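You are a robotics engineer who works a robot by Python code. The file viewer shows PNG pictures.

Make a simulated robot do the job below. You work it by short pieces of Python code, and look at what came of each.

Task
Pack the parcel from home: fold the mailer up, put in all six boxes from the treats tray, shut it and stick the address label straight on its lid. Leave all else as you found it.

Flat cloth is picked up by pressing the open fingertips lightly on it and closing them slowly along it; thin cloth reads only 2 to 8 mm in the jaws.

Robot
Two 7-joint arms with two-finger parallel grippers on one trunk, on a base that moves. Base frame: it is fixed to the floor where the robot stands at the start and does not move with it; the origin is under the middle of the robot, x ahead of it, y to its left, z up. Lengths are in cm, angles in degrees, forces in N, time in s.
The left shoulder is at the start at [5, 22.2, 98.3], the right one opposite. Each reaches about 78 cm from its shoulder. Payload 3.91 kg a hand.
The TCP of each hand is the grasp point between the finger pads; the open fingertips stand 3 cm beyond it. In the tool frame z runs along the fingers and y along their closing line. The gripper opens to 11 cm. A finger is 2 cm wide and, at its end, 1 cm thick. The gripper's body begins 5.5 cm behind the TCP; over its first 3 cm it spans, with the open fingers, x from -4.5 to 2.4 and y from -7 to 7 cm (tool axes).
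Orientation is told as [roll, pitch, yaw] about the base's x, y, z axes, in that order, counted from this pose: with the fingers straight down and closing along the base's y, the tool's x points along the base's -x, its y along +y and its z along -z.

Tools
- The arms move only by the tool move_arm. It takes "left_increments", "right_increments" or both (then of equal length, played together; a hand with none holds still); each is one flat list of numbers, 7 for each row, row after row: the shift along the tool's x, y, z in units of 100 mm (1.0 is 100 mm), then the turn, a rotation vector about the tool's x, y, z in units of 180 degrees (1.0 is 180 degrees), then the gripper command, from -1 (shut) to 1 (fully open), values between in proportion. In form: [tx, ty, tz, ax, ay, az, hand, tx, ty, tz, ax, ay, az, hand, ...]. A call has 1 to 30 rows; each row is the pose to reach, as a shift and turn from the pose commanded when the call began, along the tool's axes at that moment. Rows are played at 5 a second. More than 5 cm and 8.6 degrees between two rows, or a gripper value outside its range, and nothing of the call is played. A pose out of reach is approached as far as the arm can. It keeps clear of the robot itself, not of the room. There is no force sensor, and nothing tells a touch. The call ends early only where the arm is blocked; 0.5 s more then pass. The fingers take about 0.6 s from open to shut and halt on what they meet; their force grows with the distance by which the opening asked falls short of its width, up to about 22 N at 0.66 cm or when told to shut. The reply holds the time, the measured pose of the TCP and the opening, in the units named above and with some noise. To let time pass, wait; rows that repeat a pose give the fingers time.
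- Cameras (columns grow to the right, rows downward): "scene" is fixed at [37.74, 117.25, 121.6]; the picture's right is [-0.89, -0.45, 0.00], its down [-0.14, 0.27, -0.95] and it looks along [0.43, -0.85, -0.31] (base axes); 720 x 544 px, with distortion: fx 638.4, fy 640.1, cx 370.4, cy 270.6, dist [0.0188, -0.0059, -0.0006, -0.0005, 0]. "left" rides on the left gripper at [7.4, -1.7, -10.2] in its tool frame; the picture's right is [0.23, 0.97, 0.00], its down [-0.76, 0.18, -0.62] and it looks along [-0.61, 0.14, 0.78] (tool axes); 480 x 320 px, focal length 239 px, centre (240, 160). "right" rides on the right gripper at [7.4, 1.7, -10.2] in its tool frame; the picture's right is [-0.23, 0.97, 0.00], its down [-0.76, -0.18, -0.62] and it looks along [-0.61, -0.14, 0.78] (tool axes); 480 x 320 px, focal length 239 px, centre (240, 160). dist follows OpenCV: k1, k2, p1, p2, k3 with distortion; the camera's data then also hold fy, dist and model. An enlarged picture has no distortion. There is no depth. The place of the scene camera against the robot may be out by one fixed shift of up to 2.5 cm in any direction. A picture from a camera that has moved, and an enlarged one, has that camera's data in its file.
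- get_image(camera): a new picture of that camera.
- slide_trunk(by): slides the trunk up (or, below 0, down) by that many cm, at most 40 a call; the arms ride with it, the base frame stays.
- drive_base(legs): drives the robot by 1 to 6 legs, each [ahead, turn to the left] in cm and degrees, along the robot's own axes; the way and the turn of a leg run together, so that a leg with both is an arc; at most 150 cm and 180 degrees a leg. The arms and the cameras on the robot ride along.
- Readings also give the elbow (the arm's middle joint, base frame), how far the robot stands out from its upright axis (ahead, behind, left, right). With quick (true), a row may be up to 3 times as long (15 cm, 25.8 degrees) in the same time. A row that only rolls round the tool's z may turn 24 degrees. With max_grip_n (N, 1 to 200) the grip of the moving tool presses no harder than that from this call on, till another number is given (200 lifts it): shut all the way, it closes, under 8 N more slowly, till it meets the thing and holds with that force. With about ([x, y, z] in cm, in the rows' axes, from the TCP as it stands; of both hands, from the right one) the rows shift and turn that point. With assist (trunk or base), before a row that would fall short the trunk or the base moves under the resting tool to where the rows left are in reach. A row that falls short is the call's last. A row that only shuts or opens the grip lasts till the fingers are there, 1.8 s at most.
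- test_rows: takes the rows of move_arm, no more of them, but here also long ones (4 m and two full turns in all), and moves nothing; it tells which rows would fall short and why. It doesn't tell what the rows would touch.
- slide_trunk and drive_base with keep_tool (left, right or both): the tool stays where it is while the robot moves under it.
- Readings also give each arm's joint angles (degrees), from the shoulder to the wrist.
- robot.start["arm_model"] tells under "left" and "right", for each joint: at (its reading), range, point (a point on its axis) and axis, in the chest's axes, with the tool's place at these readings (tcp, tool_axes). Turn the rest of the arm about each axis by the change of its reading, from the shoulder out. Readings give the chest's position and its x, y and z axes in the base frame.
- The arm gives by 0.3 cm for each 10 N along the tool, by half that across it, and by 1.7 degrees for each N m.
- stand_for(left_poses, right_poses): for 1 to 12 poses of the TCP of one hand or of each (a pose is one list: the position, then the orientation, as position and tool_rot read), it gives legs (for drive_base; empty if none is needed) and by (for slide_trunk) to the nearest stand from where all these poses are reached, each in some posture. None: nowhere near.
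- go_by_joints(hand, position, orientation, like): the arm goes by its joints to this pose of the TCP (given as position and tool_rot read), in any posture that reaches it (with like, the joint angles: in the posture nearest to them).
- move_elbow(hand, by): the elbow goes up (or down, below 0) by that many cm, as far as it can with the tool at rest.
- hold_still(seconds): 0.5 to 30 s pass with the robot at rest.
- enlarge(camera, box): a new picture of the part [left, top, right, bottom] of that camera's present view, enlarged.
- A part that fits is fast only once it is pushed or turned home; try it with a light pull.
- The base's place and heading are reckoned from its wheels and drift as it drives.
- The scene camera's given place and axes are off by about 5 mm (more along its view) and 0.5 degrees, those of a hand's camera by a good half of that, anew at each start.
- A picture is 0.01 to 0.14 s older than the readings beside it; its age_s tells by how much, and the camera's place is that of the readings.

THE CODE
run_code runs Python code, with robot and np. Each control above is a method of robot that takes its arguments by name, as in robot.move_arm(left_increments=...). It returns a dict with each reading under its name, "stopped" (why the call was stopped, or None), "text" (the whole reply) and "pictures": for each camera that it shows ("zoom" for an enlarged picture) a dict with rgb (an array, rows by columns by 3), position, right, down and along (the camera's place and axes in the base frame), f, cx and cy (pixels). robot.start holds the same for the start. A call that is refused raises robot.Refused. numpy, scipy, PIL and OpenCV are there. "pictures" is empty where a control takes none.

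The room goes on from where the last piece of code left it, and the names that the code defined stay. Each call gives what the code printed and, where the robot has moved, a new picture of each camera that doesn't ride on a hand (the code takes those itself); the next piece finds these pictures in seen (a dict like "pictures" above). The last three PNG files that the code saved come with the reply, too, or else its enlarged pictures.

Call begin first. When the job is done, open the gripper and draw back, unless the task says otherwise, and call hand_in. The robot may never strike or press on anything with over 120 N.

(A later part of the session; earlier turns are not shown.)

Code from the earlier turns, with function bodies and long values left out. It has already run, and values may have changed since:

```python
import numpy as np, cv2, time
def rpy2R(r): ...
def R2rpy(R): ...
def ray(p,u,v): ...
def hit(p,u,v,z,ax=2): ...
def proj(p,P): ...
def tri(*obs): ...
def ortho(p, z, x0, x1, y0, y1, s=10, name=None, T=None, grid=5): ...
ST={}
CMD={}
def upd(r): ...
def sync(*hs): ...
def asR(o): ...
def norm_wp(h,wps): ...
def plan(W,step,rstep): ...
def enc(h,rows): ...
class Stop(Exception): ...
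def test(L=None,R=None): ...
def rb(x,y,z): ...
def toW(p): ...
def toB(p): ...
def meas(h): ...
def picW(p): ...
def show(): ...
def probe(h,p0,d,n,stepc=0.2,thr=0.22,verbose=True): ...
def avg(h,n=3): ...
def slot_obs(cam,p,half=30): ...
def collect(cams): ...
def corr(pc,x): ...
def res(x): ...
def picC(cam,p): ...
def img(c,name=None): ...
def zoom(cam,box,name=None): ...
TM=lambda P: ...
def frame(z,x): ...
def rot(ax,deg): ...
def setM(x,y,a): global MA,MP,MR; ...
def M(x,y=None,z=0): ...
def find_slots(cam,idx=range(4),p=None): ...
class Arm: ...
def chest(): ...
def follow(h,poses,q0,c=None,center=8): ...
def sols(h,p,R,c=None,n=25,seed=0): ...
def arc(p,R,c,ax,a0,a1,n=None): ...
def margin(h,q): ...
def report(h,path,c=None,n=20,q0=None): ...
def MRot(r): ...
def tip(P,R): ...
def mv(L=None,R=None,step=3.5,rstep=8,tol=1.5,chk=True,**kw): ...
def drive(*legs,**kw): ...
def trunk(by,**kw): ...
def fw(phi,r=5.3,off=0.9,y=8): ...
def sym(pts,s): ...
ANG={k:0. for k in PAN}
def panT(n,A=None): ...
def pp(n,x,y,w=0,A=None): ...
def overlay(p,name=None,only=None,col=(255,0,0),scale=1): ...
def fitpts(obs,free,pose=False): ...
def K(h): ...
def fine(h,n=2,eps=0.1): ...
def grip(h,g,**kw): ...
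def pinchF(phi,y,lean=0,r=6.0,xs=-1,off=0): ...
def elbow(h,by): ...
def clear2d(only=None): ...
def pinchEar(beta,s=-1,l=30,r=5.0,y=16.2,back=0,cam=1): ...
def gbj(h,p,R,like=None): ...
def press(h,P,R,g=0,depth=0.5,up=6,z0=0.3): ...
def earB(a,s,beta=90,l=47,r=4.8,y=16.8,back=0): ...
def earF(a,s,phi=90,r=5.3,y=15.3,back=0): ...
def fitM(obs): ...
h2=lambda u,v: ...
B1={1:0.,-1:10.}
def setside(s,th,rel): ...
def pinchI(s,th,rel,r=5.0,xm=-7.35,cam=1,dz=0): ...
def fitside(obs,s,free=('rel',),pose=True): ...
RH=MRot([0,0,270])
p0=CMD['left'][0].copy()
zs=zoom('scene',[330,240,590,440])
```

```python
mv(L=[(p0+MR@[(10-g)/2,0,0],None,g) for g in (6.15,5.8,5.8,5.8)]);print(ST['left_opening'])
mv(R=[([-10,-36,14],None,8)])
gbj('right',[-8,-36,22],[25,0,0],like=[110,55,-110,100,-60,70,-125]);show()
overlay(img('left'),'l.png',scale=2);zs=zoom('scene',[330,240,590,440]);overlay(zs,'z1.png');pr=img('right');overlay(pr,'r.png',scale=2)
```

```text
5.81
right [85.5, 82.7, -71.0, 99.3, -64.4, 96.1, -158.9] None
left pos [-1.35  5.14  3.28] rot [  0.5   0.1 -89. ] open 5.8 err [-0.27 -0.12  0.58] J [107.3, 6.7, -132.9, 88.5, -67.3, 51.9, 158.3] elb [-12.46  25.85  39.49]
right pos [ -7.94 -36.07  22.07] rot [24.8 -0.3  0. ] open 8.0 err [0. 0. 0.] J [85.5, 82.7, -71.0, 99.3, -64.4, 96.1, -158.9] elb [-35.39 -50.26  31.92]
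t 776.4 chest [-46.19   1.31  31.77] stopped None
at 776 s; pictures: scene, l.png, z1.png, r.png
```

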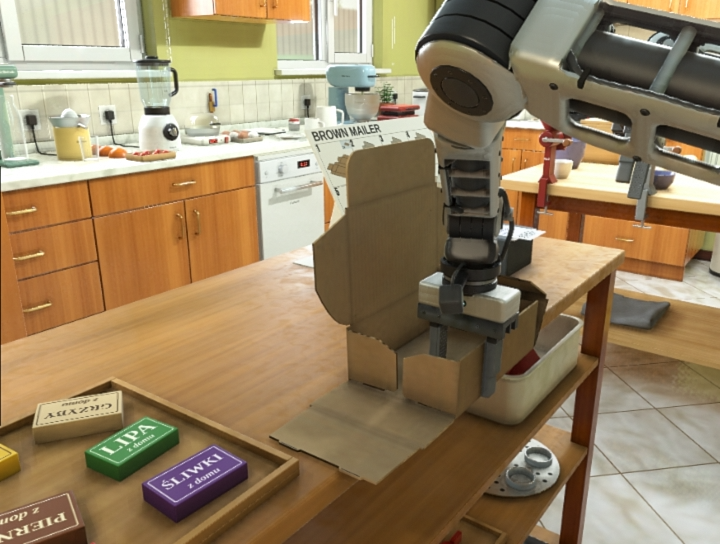

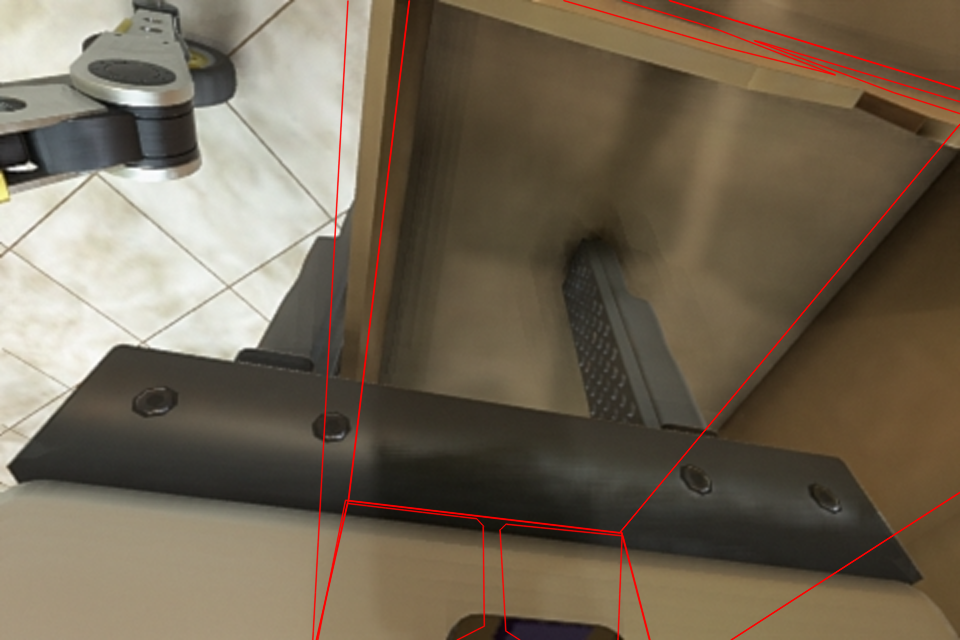

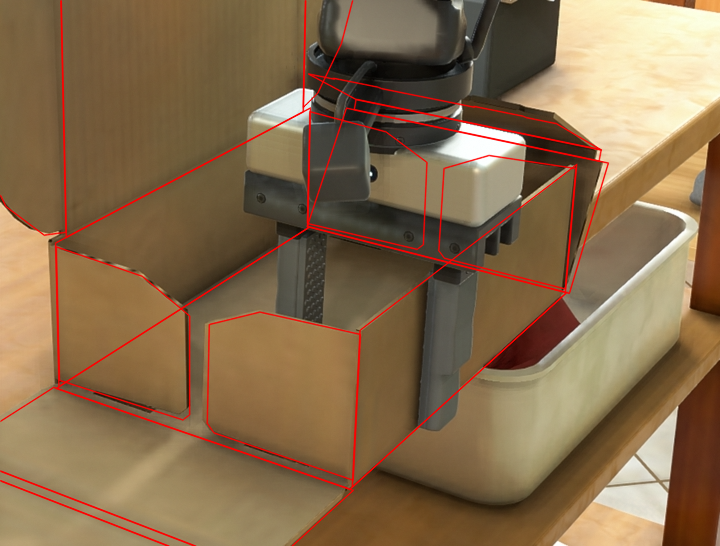

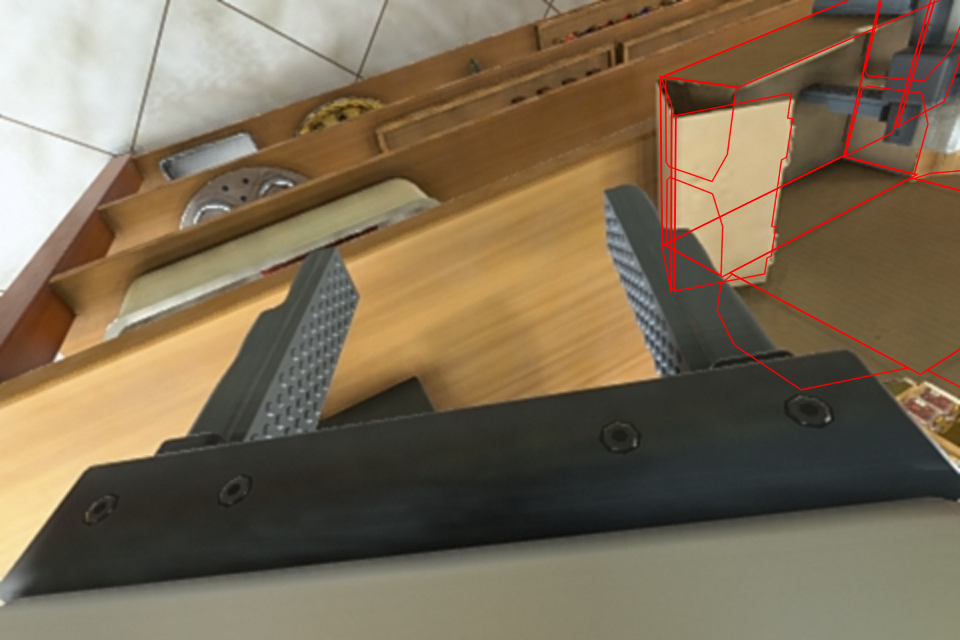

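```python
setM(3.6,0.85,0.6);ANG['F']=89;setside(-1,55,94)
def nut(s,Po,gam,g,xm=0.0,back=0):
    G=np.radians(gam);inw=np.array([0,-s,0.]);up=np.array([0,0,1.])
    t=np.sin(G)*inw-np.cos(G)*up;c=np.cos(G)*inw+np.sin(G)*up
    P=np.array([xm,11.8*s,0])+Po[0]*inw+Po[1]*up+c*g/2-t*(3+back)
    return (M(P),MR@frame(t,[-1,0,0]),g)
def onO(th,r=5.8,off=0.15):
    a=np.radians(th);return np.array([-r*np.cos(a)-off*np.sin(a),0.12+r*np.sin(a)-off*np.cos(a)])
def nut2(s,Po,Pi,xm=0.0):
    d=np.array(Pi,float)-Po;return nut(s,Po,np.degrees(np.arctan2(d[1],d[0])),np.linalg.norm(d),xm)
P1=[nut(-1,onO(55,off=0.9),55,7.5,back=7),nut(-1,onO(55,off=0.9),55,7.5)]
P2=[nut(-1,onO(t),55-15*(t-55)/35,7.5) for t in range(55,91,5)]
P3=[nut2(-1,np.array(a),b) for a,b in [((-0.1,5.9),(5.3,9)),((-0.1,5.9),(5,7.6)),((-0.1,5.9),(4.6,5.9)),((-0.1,4.6),(4,4.6)),((-0.1,3.6),(3.2,3.6)),((-0.1,2.9),(2.2,2.9)),((-0.1,2.3),(1.4,2.3))]]
t=test(R=P1+P2+P3);print(t)
if 'fall short' not in t:
    mv(R=P1);print(fine('right',1));overlay(img('right'),'r1.png',scale=2)
    mv(R=P2,step=1);setside(-1,90,94);overlay(img('right'),'r2.png',scale=2);overlay(zoom('scene',[380,200,640,400]),'z1.png');show()
```

```text
every row is in reach
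[-0.1  -0.12  0.11]
left pos [-1.34  5.15  3.28] rot [  0.5   0.1 -89. ] open 5.8 err [-0.26 -0.12  0.58] J [107.3, 6.7, -132.9, 88.5, -67.3, 51.8, 158.3] elb [-12.17  25.39  39.55]
right pos [  3.59 -10.37  10.65] rot [39.8 -0.3  0.6] open 7.53 err [-0.13 -0.22  0.02] J [77.5, 44.9, -84.0, 87.2, -65.9, 62.0, -147.7] elb [-18.91 -40.41  27.04]
t 781.1 chest [-46.18   1.3   31.82] stopped None
at 781 s; pictures: scene, r1.png, r2.png, z1.png
```

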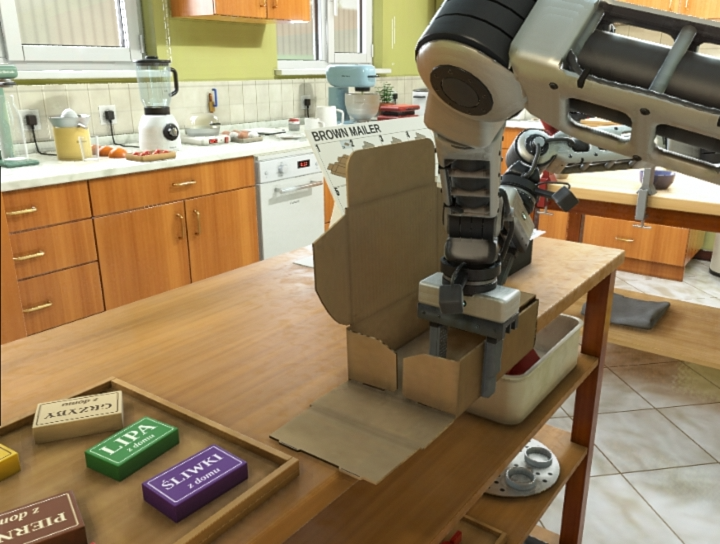

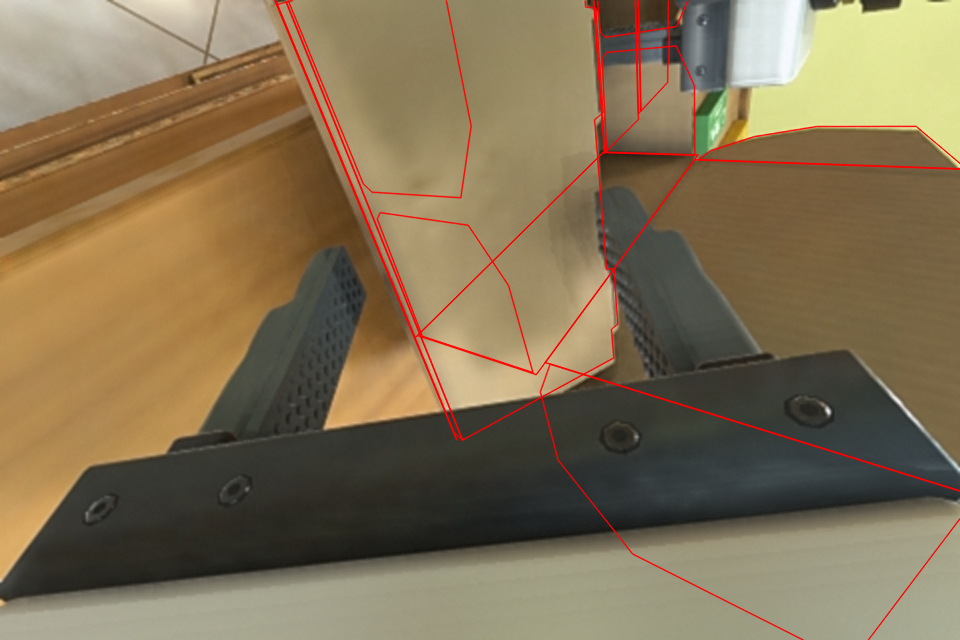

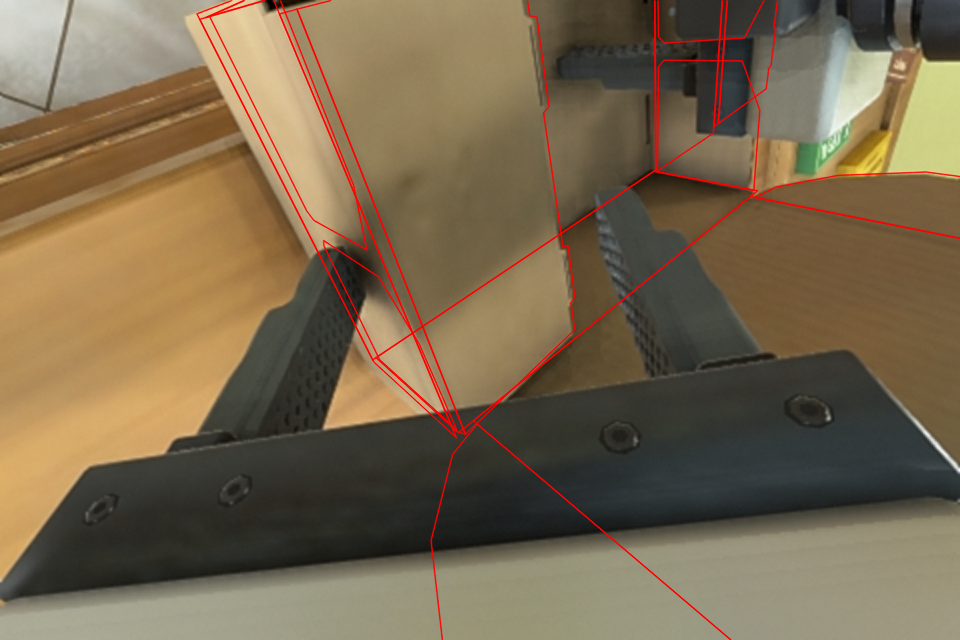

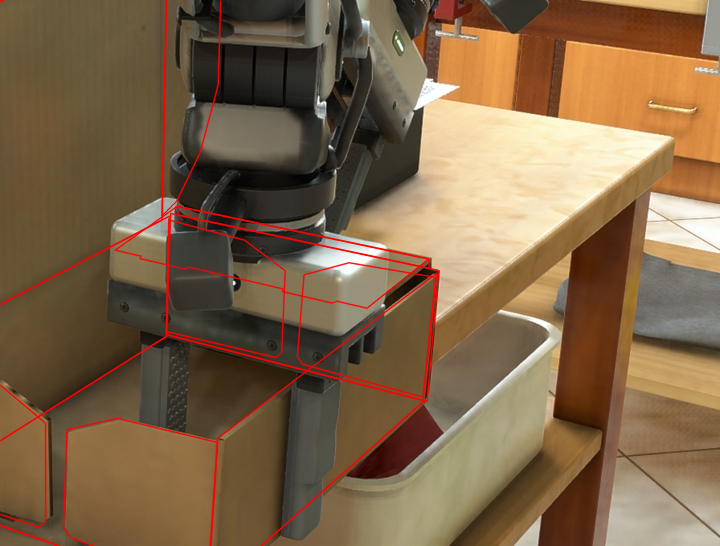

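```python
print(fine('right',1))
mv(R=P3[:4],step=0.7,rstep=4);setside(-1,90,131);overlay(img('right'),'r1.png',scale=2);show()
mv(R=P3[4:6],step=0.5);setside(-1,90,158);overlay(img('right'),'r2.png',scale=2);img('left','l.png');show()
```

```text
[-0.07 -0.23  0.14]
left pos [-1.35  5.16  3.34] rot [  0.7   0.2 -88.7] open 5.81 err [-0.26 -0.1   0.64] J [107.3, 6.7, -133.0, 88.4, -67.3, 51.9, 158.4] elb [-12.17  25.39  39.55]
right pos [ 3.84 -9.03  7.88] rot [-0.2 -0.2  0.5] open 4.19 err [ 0.13 -0.03  0.28] J [90.3, 25.3, -100.1, 82.6, -88.6, 80.3, -123.2] elb [-12.97 -31.77  31.62]
t 784.5 chest [-46.2    1.29  31.82] stopped None
left pos [-1.33  5.2   3.34] rot [  0.7   0.2 -88.7] open 5.79 err [-0.25 -0.06  0.64] J [107.3, 6.7, -133.0, 88.4, -67.3, 51.9, 158.4] elb [-12.17  25.39  39.55]
right pos [ 3.87 -9.87  6.1 ] rot [-0.1 -0.   0.5] open 2.4 err [0.16 0.03 0.2 ] J [88.6, 26.2, -100.8, 82.2, -89.6, 78.6, -124.4] elb [-13.17 -32.25  30.78]
t 786.0 chest [-46.21   1.3   31.82] stopped None
at 786 s; pictures: scene, r1.png, r2.png, l.png
```

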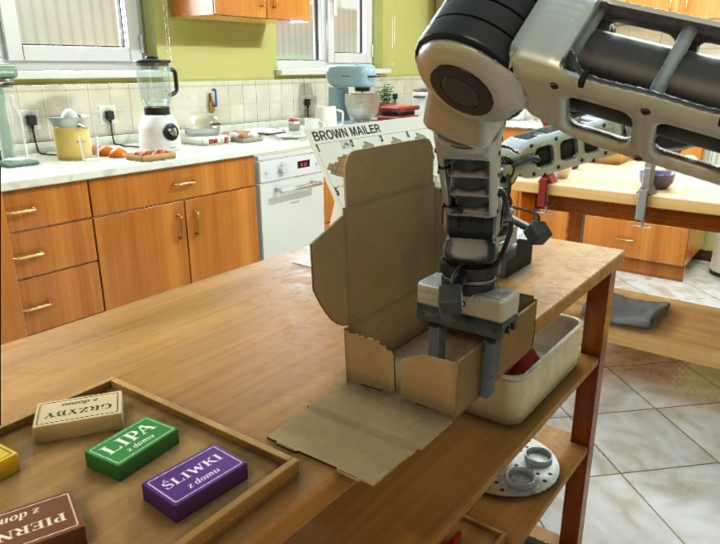

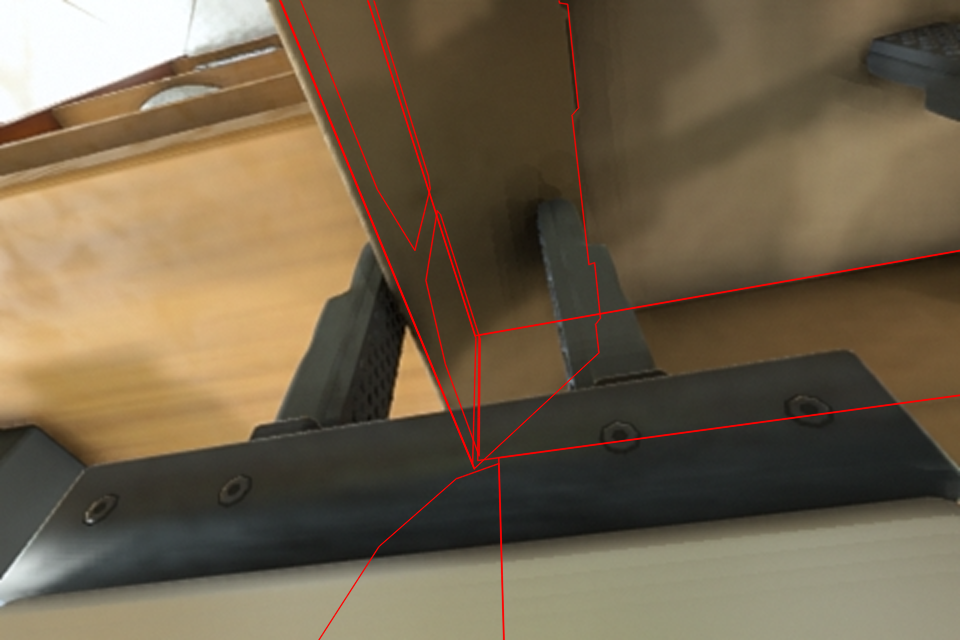

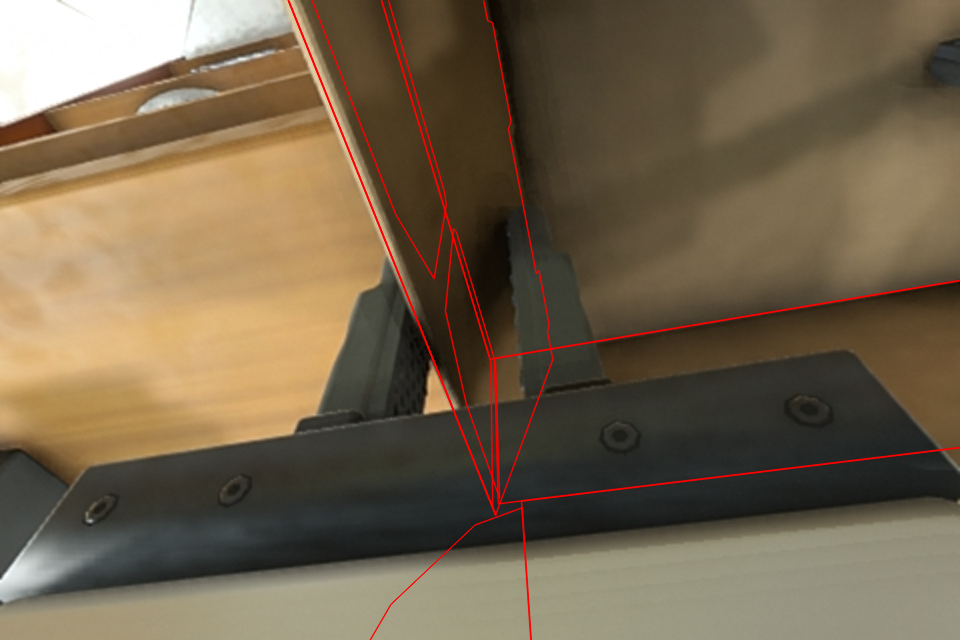

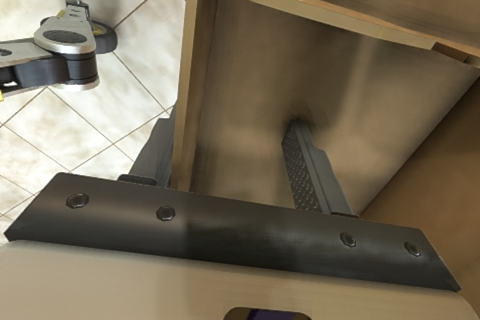

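```python
mv(R=P3[6:],step=0.4);print(ST['right_opening'])
p,R,g=nut(-1,np.array([-0.1,1.9]),0,0.9)
mv(R=[(p,R,1.0),(p,R,0),(p,R,0)]);print(ST['right_opening']);show()
overlay(img('right'),'r1.png',scale=2)
mv(R=[(p-[0,0,0.7],R,0)],step=0.25);upd(robot.hold_still(seconds=2));show()
img('right','r2.png');zoom('scene',[470,260,570,370],'z1.png');
```

```text
1.71
0.91
left pos [-1.32  5.21  3.34] rot [  0.7   0.2 -88.7] open 5.79 err [-0.24 -0.05  0.64] J [107.3, 6.7, -133.0, 88.3, -67.3, 51.9, 158.4] elb [-12.44  25.72  39.24]
right pos [  3.92 -10.65   5.42] rot [ 0.3 -0.3  0.6] open 0.91 err [ 0.2  -0.05  0.52] J [87.8, 27.5, -101.0, 82.8, -90.5, 77.4, -125.0] elb [-13.65 -32.77  30.34]
t 788.0 chest [-46.22   1.31  31.82] stopped None
left pos [-1.33  5.21  3.34] rot [  0.7   0.1 -88.7] open 5.8 err [-0.25 -0.05  0.64] J [107.2, 6.7, -133.0, 88.2, -67.3, 51.9, 158.2] elb [-12.44  25.72  39.24]
right pos [  3.91 -10.66   5.37] rot [ 0.1 -0.5  0.7] open 0.84 err [ 0.19 -0.06  1.17] J [87.7, 27.3, -101.1, 82.5, -90.6, 77.6, -125.1] elb [-13.98 -32.67  30.67]
t 791.3 chest [-46.25   1.38  31.98] stopped None
at 791 s; pictures: scene, r1.png, r2.png, z1.png
```

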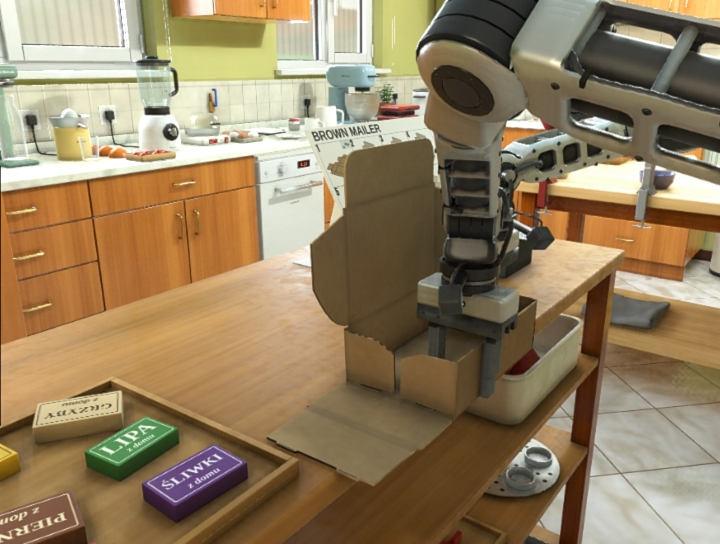

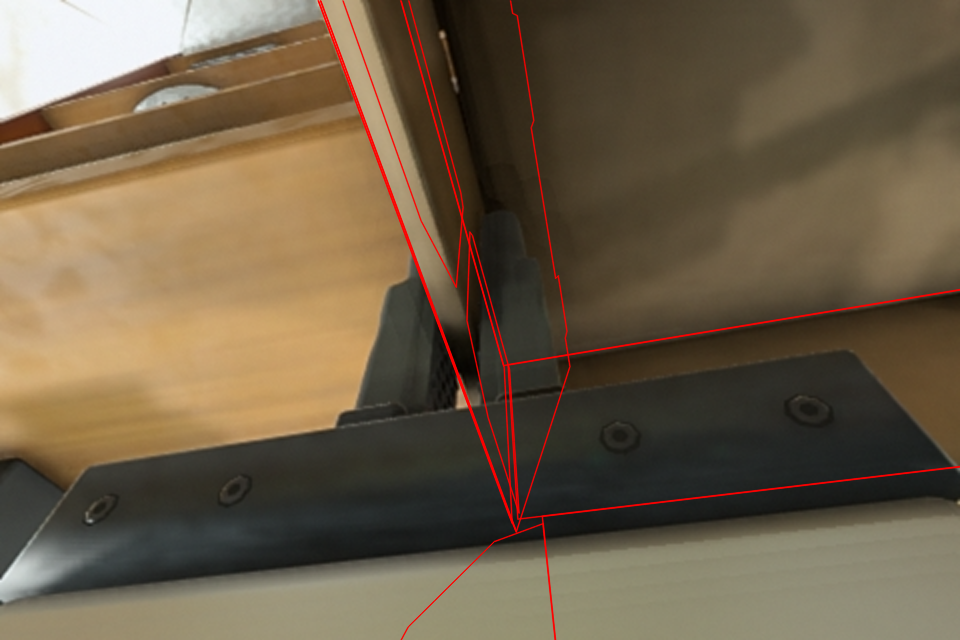

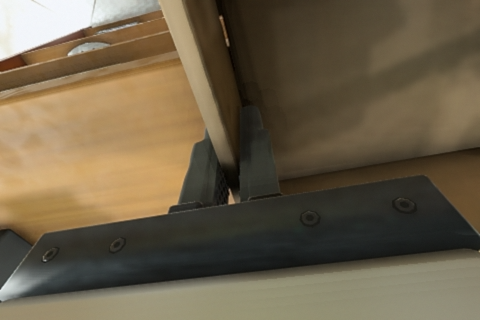

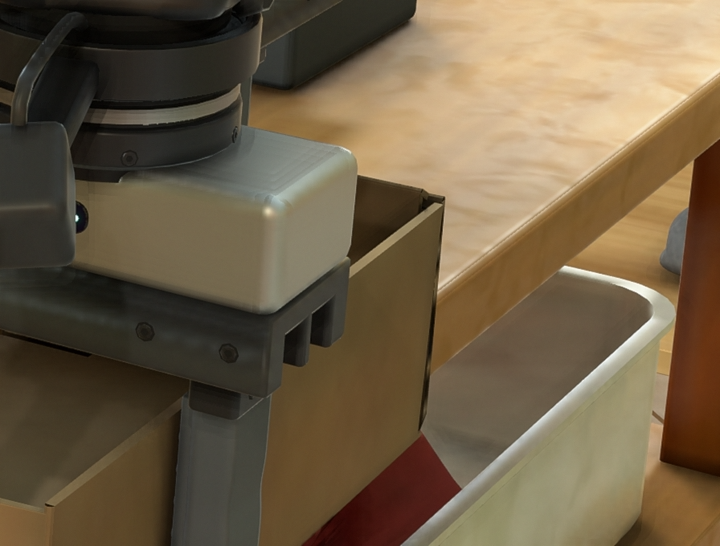

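```python
upd(robot.hold_still(seconds=20))
mv(R=[(p+[0,0,0.2],R,0)],step=0.4)
mv(R=[(None,None,g) for g in (1.1,1.5,2,3,4,4)])
img('right','r1.png')
mv(R=[(p+[0,0,9],R,4),(M(-5,-3,17),rot('z',-60)@R,4)]) if False else mv(R=[(p+[0,0,8],R,4)])
B1[-1]=90;setside(-1,90,180)
pr=img('right');overlay(pr,'r2.png',scale=2);zoom('scene',[470,260,570,370],'z1.png');
```

```text
at 815 s; pictures: scene, r1.png, r2.png, z1.png
```

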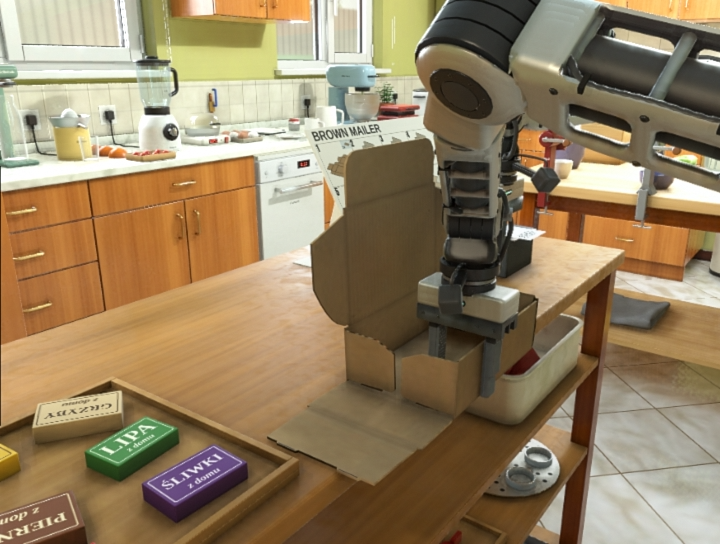

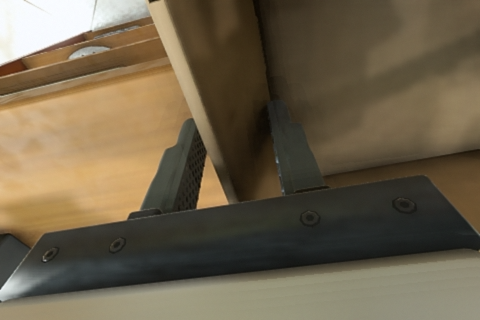

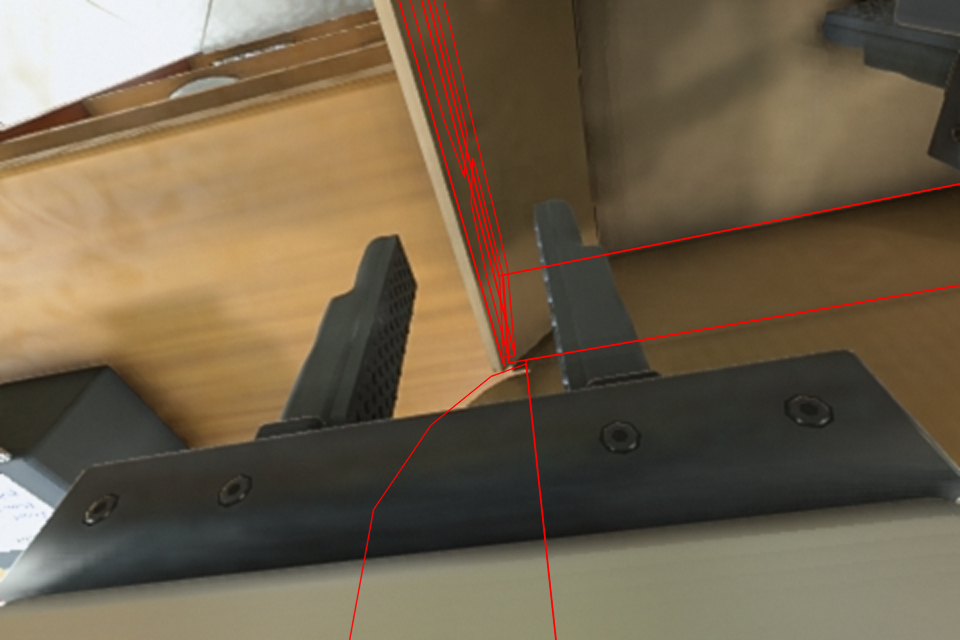

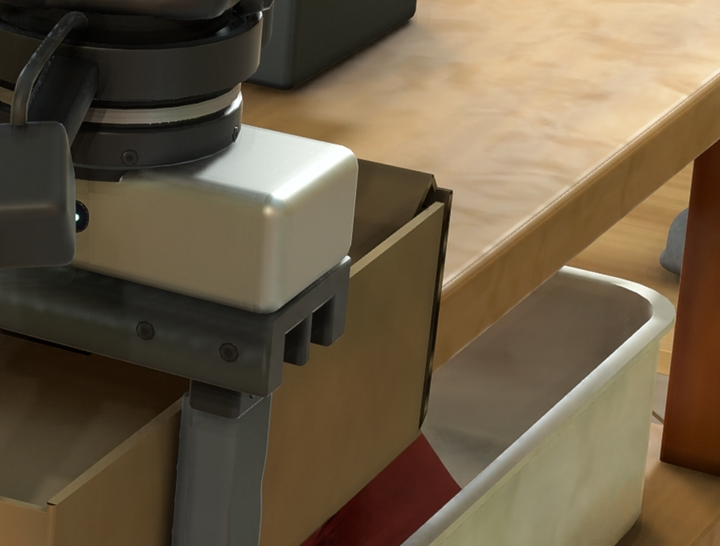

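```python
setM(3.7,1.05,0.6)
def nutp(s,uo,zt,g,pitch=32,xt=2.5):
    R=rot('y',-pitch)@frame([0,0,-1],[-1,0,0])
    P=np.array([xt,s*(11.8-uo-g/2),zt])-3*R[:,2]
    return (M(P),MR@R,g)
Q=[nutp(-1,-1.0,10.5,5),nutp(-1,-0.9,6.3,4.9),nutp(-1,-0.15,6.0,4.2),nutp(-1,-0.15,4.4,3.6),nutp(-1,-0.15,3.2,2.4),nutp(-1,-0.15,2.5,1.4)]
print(test(R=Q))
mv(R=Q[:2]);print(fine('right',1));mv(R=Q[2:],step=0.6)
p,R,g=nutp(-1,-0.15,2.5,0.9)
mv(R=[(p,R,0.9),(p,R,0),(p,R,0)]);print(ST['right_opening'])
mv(R=[(p,R,1.1),(p,R,1.1),(p,R,1.1)]);print(ST['right_opening'])
zoom('scene',[470,240,600,370],'z1.png');img('right','r1.png');show()
```

```text
every row is in reach
[0.04 0.15 0.02]
0.86
1.12
left pos [-1.1   5.21  3.32] rot [  0.7   0.  -88.8] open 5.78 err [-0.01 -0.06  0.62] J [107.8, 6.9, -132.6, 88.6, -67.0, 52.2, 158.2] elb [-12.24  25.68  38.87]
right pos [  5.07 -10.21   5.32] rot [ -0.  -32.1   0.7] open 1.12 err [0.34 0.23 0.28] J [90.5, 33.6, -109.9, 105.1, -128.9, 64.2, -95.1] elb [-14.9  -35.9   30.82]
t 822.5 chest [-46.06   1.32  31.4 ] stopped None
at 823 s; pictures: scene, z1.png, r1.png
```

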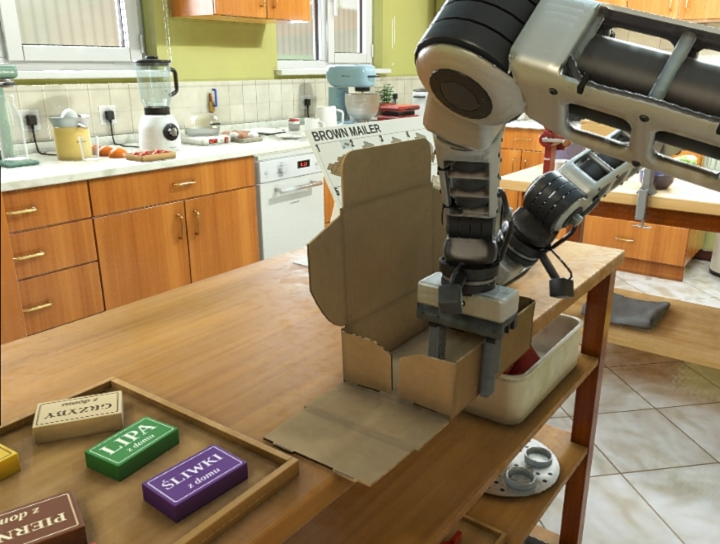

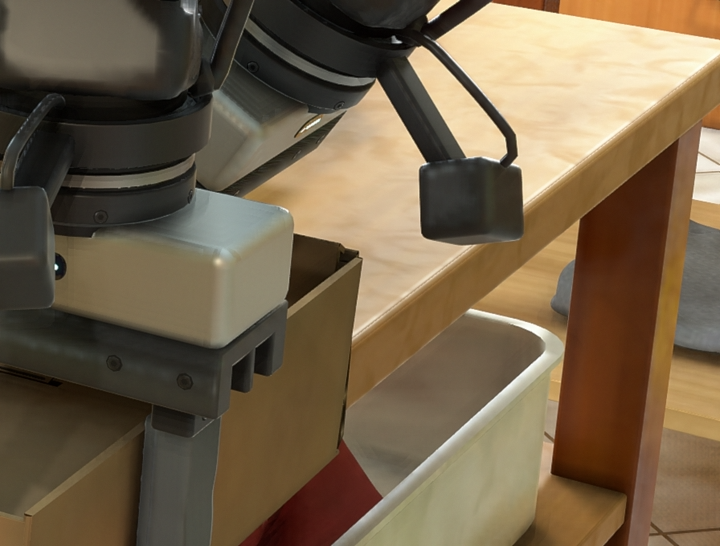

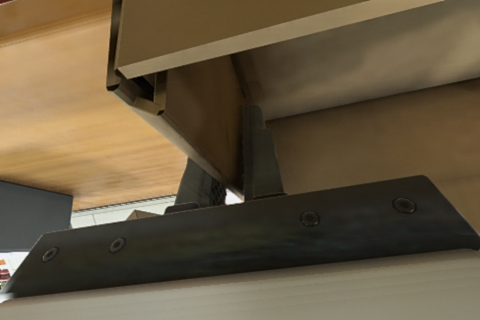

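```python
for dz in (0.5,0.9,1.2,1.5,1.8):
    mv(R=[(p-[0,0,dz],R,1.1)]);e=meas('right')[0]-CMD['right'][0];print(dz,e,meas('right')[0],ST['right_opening'])
    if e[2]>0.75:break
zoom('scene',[470,240,600,370],'z1.png');img('right','r1.png');zoom('right',[80,0,320,160],'r2.png');
```

```text
0.5 [0.21 0.15 0.32] [  4.94 -10.29   4.86] 1.12
0.9 [0.17 0.19 0.19] [  4.9  -10.25   4.33] 1.13
1.2 [0.2  0.1  0.47] [  4.93 -10.34   4.31] 1.12
1.5 [0.22 0.21 0.68] [  4.95 -10.23   4.22] 1.11
1.8 [0.15 0.15 0.7 ] [  4.88 -10.29   3.94] 1.11
at 825 s; pictures: scene, z1.png, r1.png, r2.png
```

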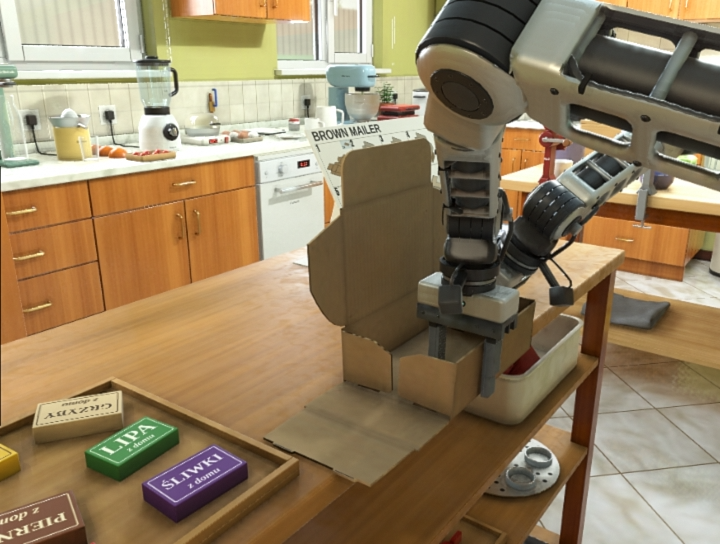

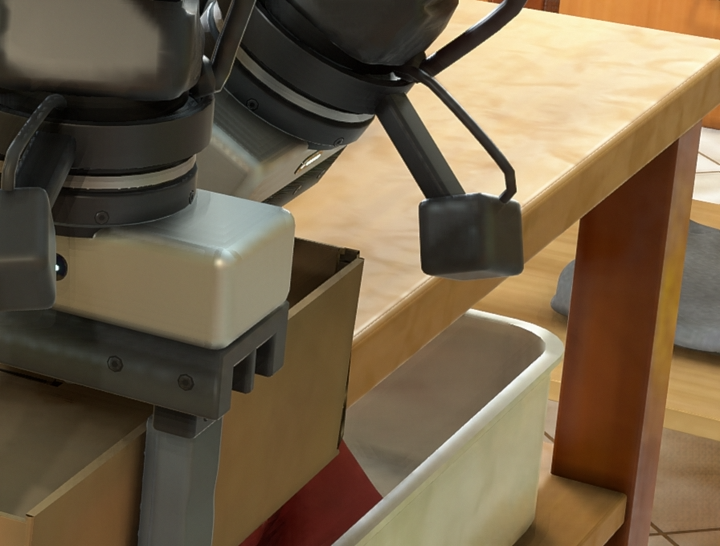

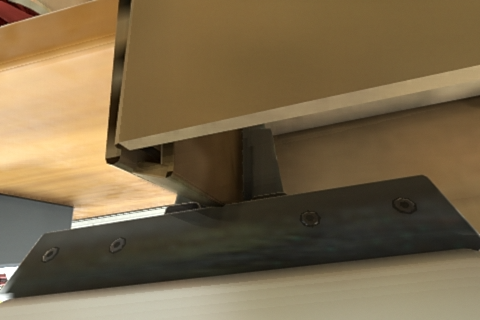

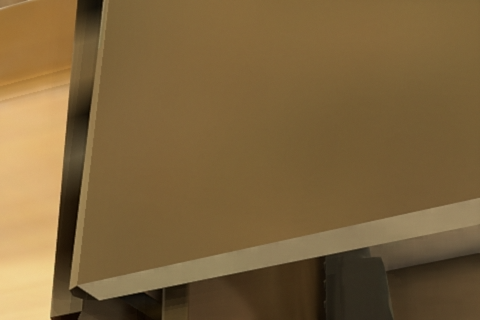

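```python
mv(R=[(p-[0,0,2.1],R,1.1)]);print(meas('right')[0],meas('right')[0]-CMD['right'][0])
print(grip('right',0));print(meas('right')[0])
zoom('right',[80,110,230,210],'r1.png')
upd(robot.hold_still(seconds=30));print(meas('right')[0],ST['right_opening'])
mv(R=[(None,None,g) for g in (1.1,1.5,2,3,3)])
mv(R=[(p-[0,0,1],R,3),(p+[0,0,1],R,3)],step=0.5);upd(robot.hold_still(seconds=2))
img('right','r2.png');zoom('scene',[470,260,570,370],'z1.png');
```

```text
[  4.97 -10.32   3.75] [0.24 0.12 0.81]
0.91
[  4.96 -10.33   3.71]
[  4.98 -10.35   3.71] 0.91
at 863 s; pictures: scene, r1.png, r2.png, z1.png
```

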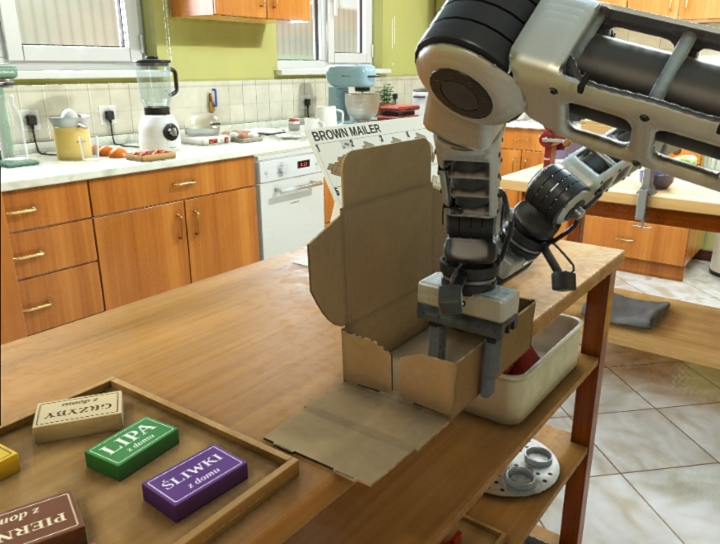

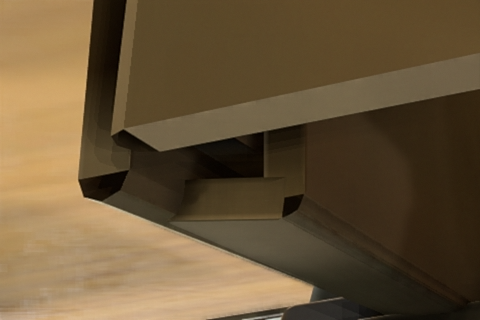

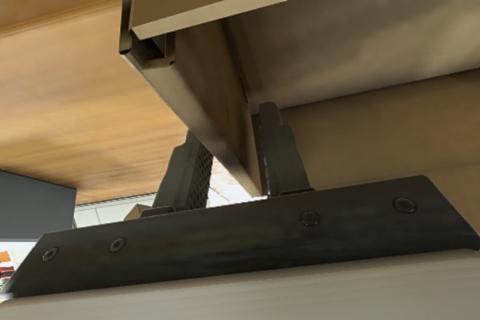

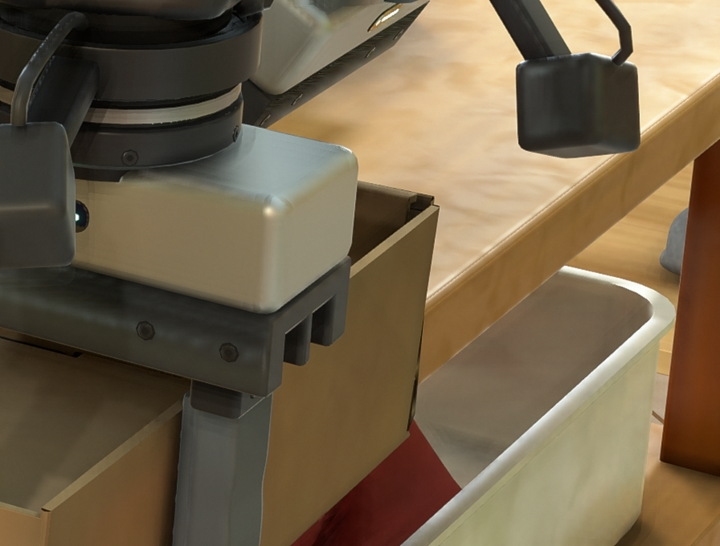

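```python
mv(R=[(p+[-2,0,9],R,3),([-4,-16,22],[0,0,0],3)])
pl0=CMD['left'][0].copy()
mv(L=[(pl0+[0,0,1.2],),(pl0+[-0.8,0,1.5],None,8),(pl0+[-0.8,0,13],)],step=1.5)
mv(L=[(pl0+[0,3,13],)])
pl=img('left');overlay(pl,'l.png',scale=2);zs=zoom('scene',[250,240,610,490]);overlay(zs,'z1.png');zoom('scene',[420,270,550,370],'z2.png');
```

```text
at 868 s; pictures: scene, l.png, z1.png, z2.png
```

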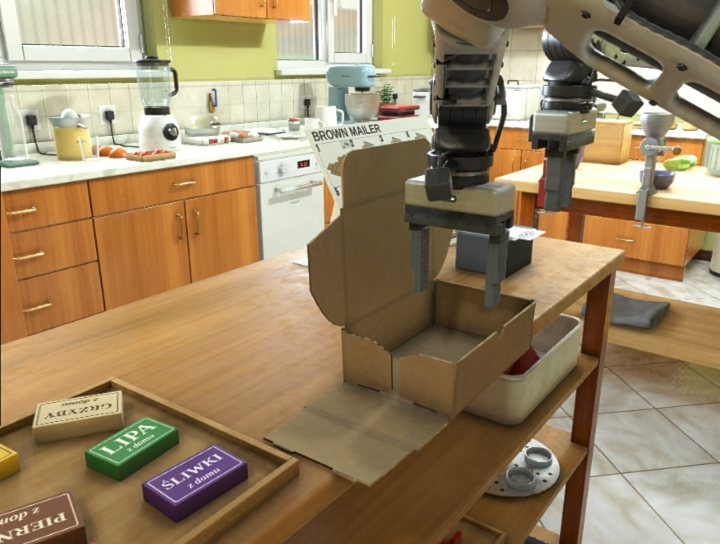

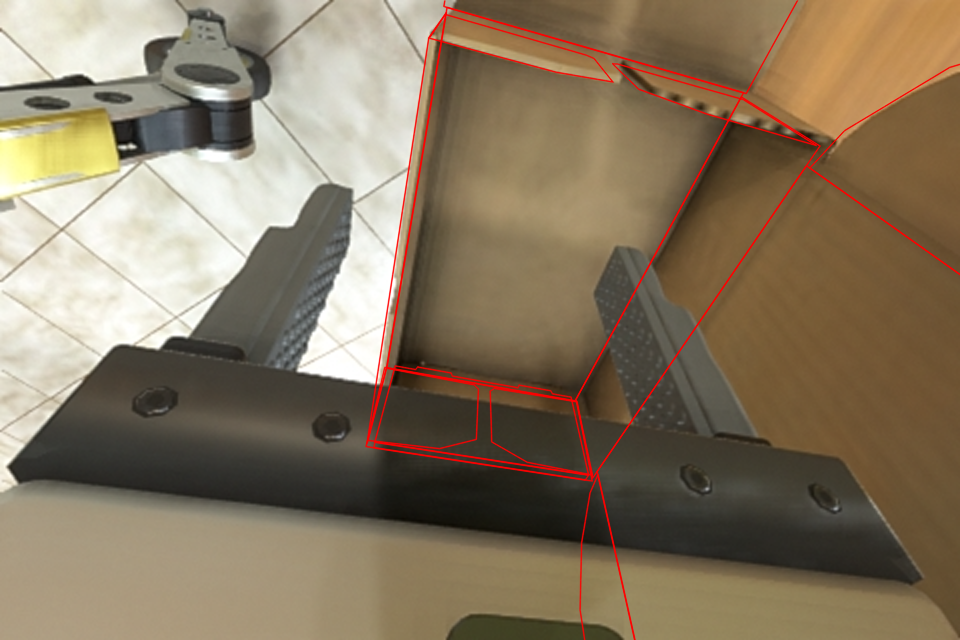

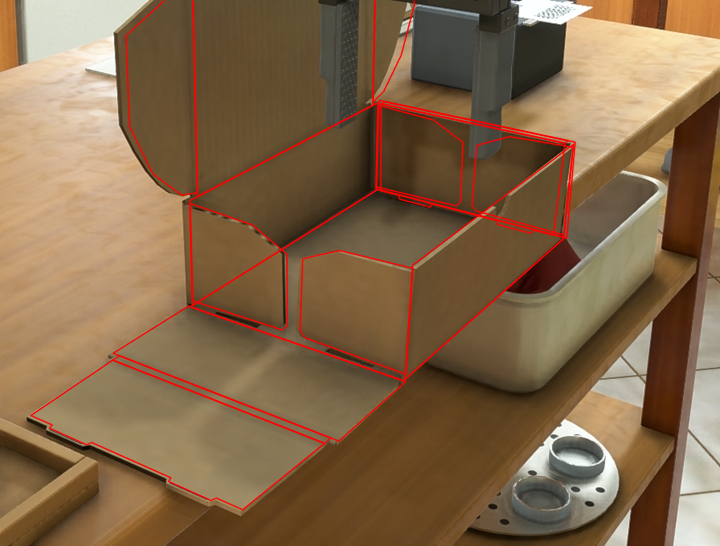

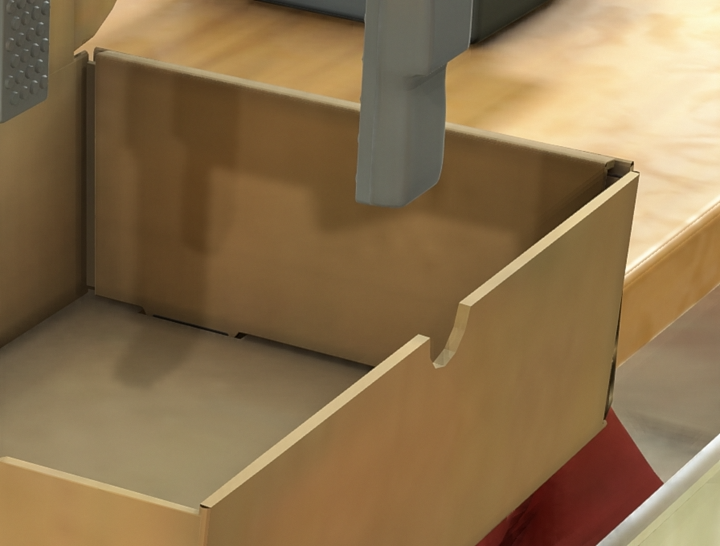

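```python
ANG['F']=88.5;ANG['B']=87.5;setside(1,0,0)
fitside([(zs,'IL',-6.95,26.55,(241,514)),(zs,'IL',6.95,26.55,(27,420)),(zs,'OL',-7.7,19,(339,444)),(zs,'OL',7.7,19,(109,356)),(zs,'F',-14.65,11.7,(412,269)),(zs,'F',-14.65,-11.7,(571,148)),(zs,'B',14.65,11.7,(185,202)),
(pl,'F',-14.65,11.7,h2(432,38)),(pl,'B',14.65,11.7,h2(832,141))],1,free=())
mv(L=[([-9,24,22],),([-10,36,20],)])
p,R=pinchI(1,0,0,xm=-14)
gbj('left',[-10,40,15],R,like=[106,120,-142,134,-72,-30,42])
t=test(L=[([-11,35,3],R),(p,R)]+[pinchI(1,0,a) for a in range(0,161,16)]+[pinchI(1,t,160-t) for t in range(10,81,10)]);print(t)
mv(L=[([-11,35,3],R,2.5),(p,R)]);print(fine('left'))
mv(R=[([-6,-2,28],[0,0,20],0)])
overlay(img('left'),'l.png',scale=2);pr=img('right');overlay(pr,'r.png',scale=2);overlay(zoom('scene',[250,240,610,490]),'z1.png');show()
```

```text
{'th': 0.0, 'rel': 0.0, 'b1': 0.0} [3.84 1.21 0.  ] 1.06 res cm [ 0.06 -0.16  0.09 -0.15 -0.07 -0.13  0.08 -0.09 -0.08 -0.16 -0.02 -0.33 -0.12 -0.05 -0.12 -0.3  -0.09 -0.11]
left [93.3, 112.2, -136.5, 135.4, -69.7, -42.6, 43.5] None
every row is in reach
[ 0.07 -0.09  0.09]
left pos [-10.56  25.43   0.21] rot [ 89.6  -0.1 -88.9] open 2.53 err [ 0.05 -0.11  0.09] J [45.0, 57.1, -119.5, 118.7, -64.4, -92.7, 35.3] elb [-29.31  47.75  18.59]
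right pos [-5.91 -2.09 28.24] rot [-0.3 -0.1 20.2] open 0.02 err [ 0.09 -0.09  0.24] J [113.7, 20.1, -89.3, 94.6, -67.4, 97.1, -124.2] elb [-14.79 -29.12  43.07]
t 878.2 chest [-46.01   1.5   31.51] stopped None
at 878 s; pictures: scene, l.png, r.png, z1.png
```

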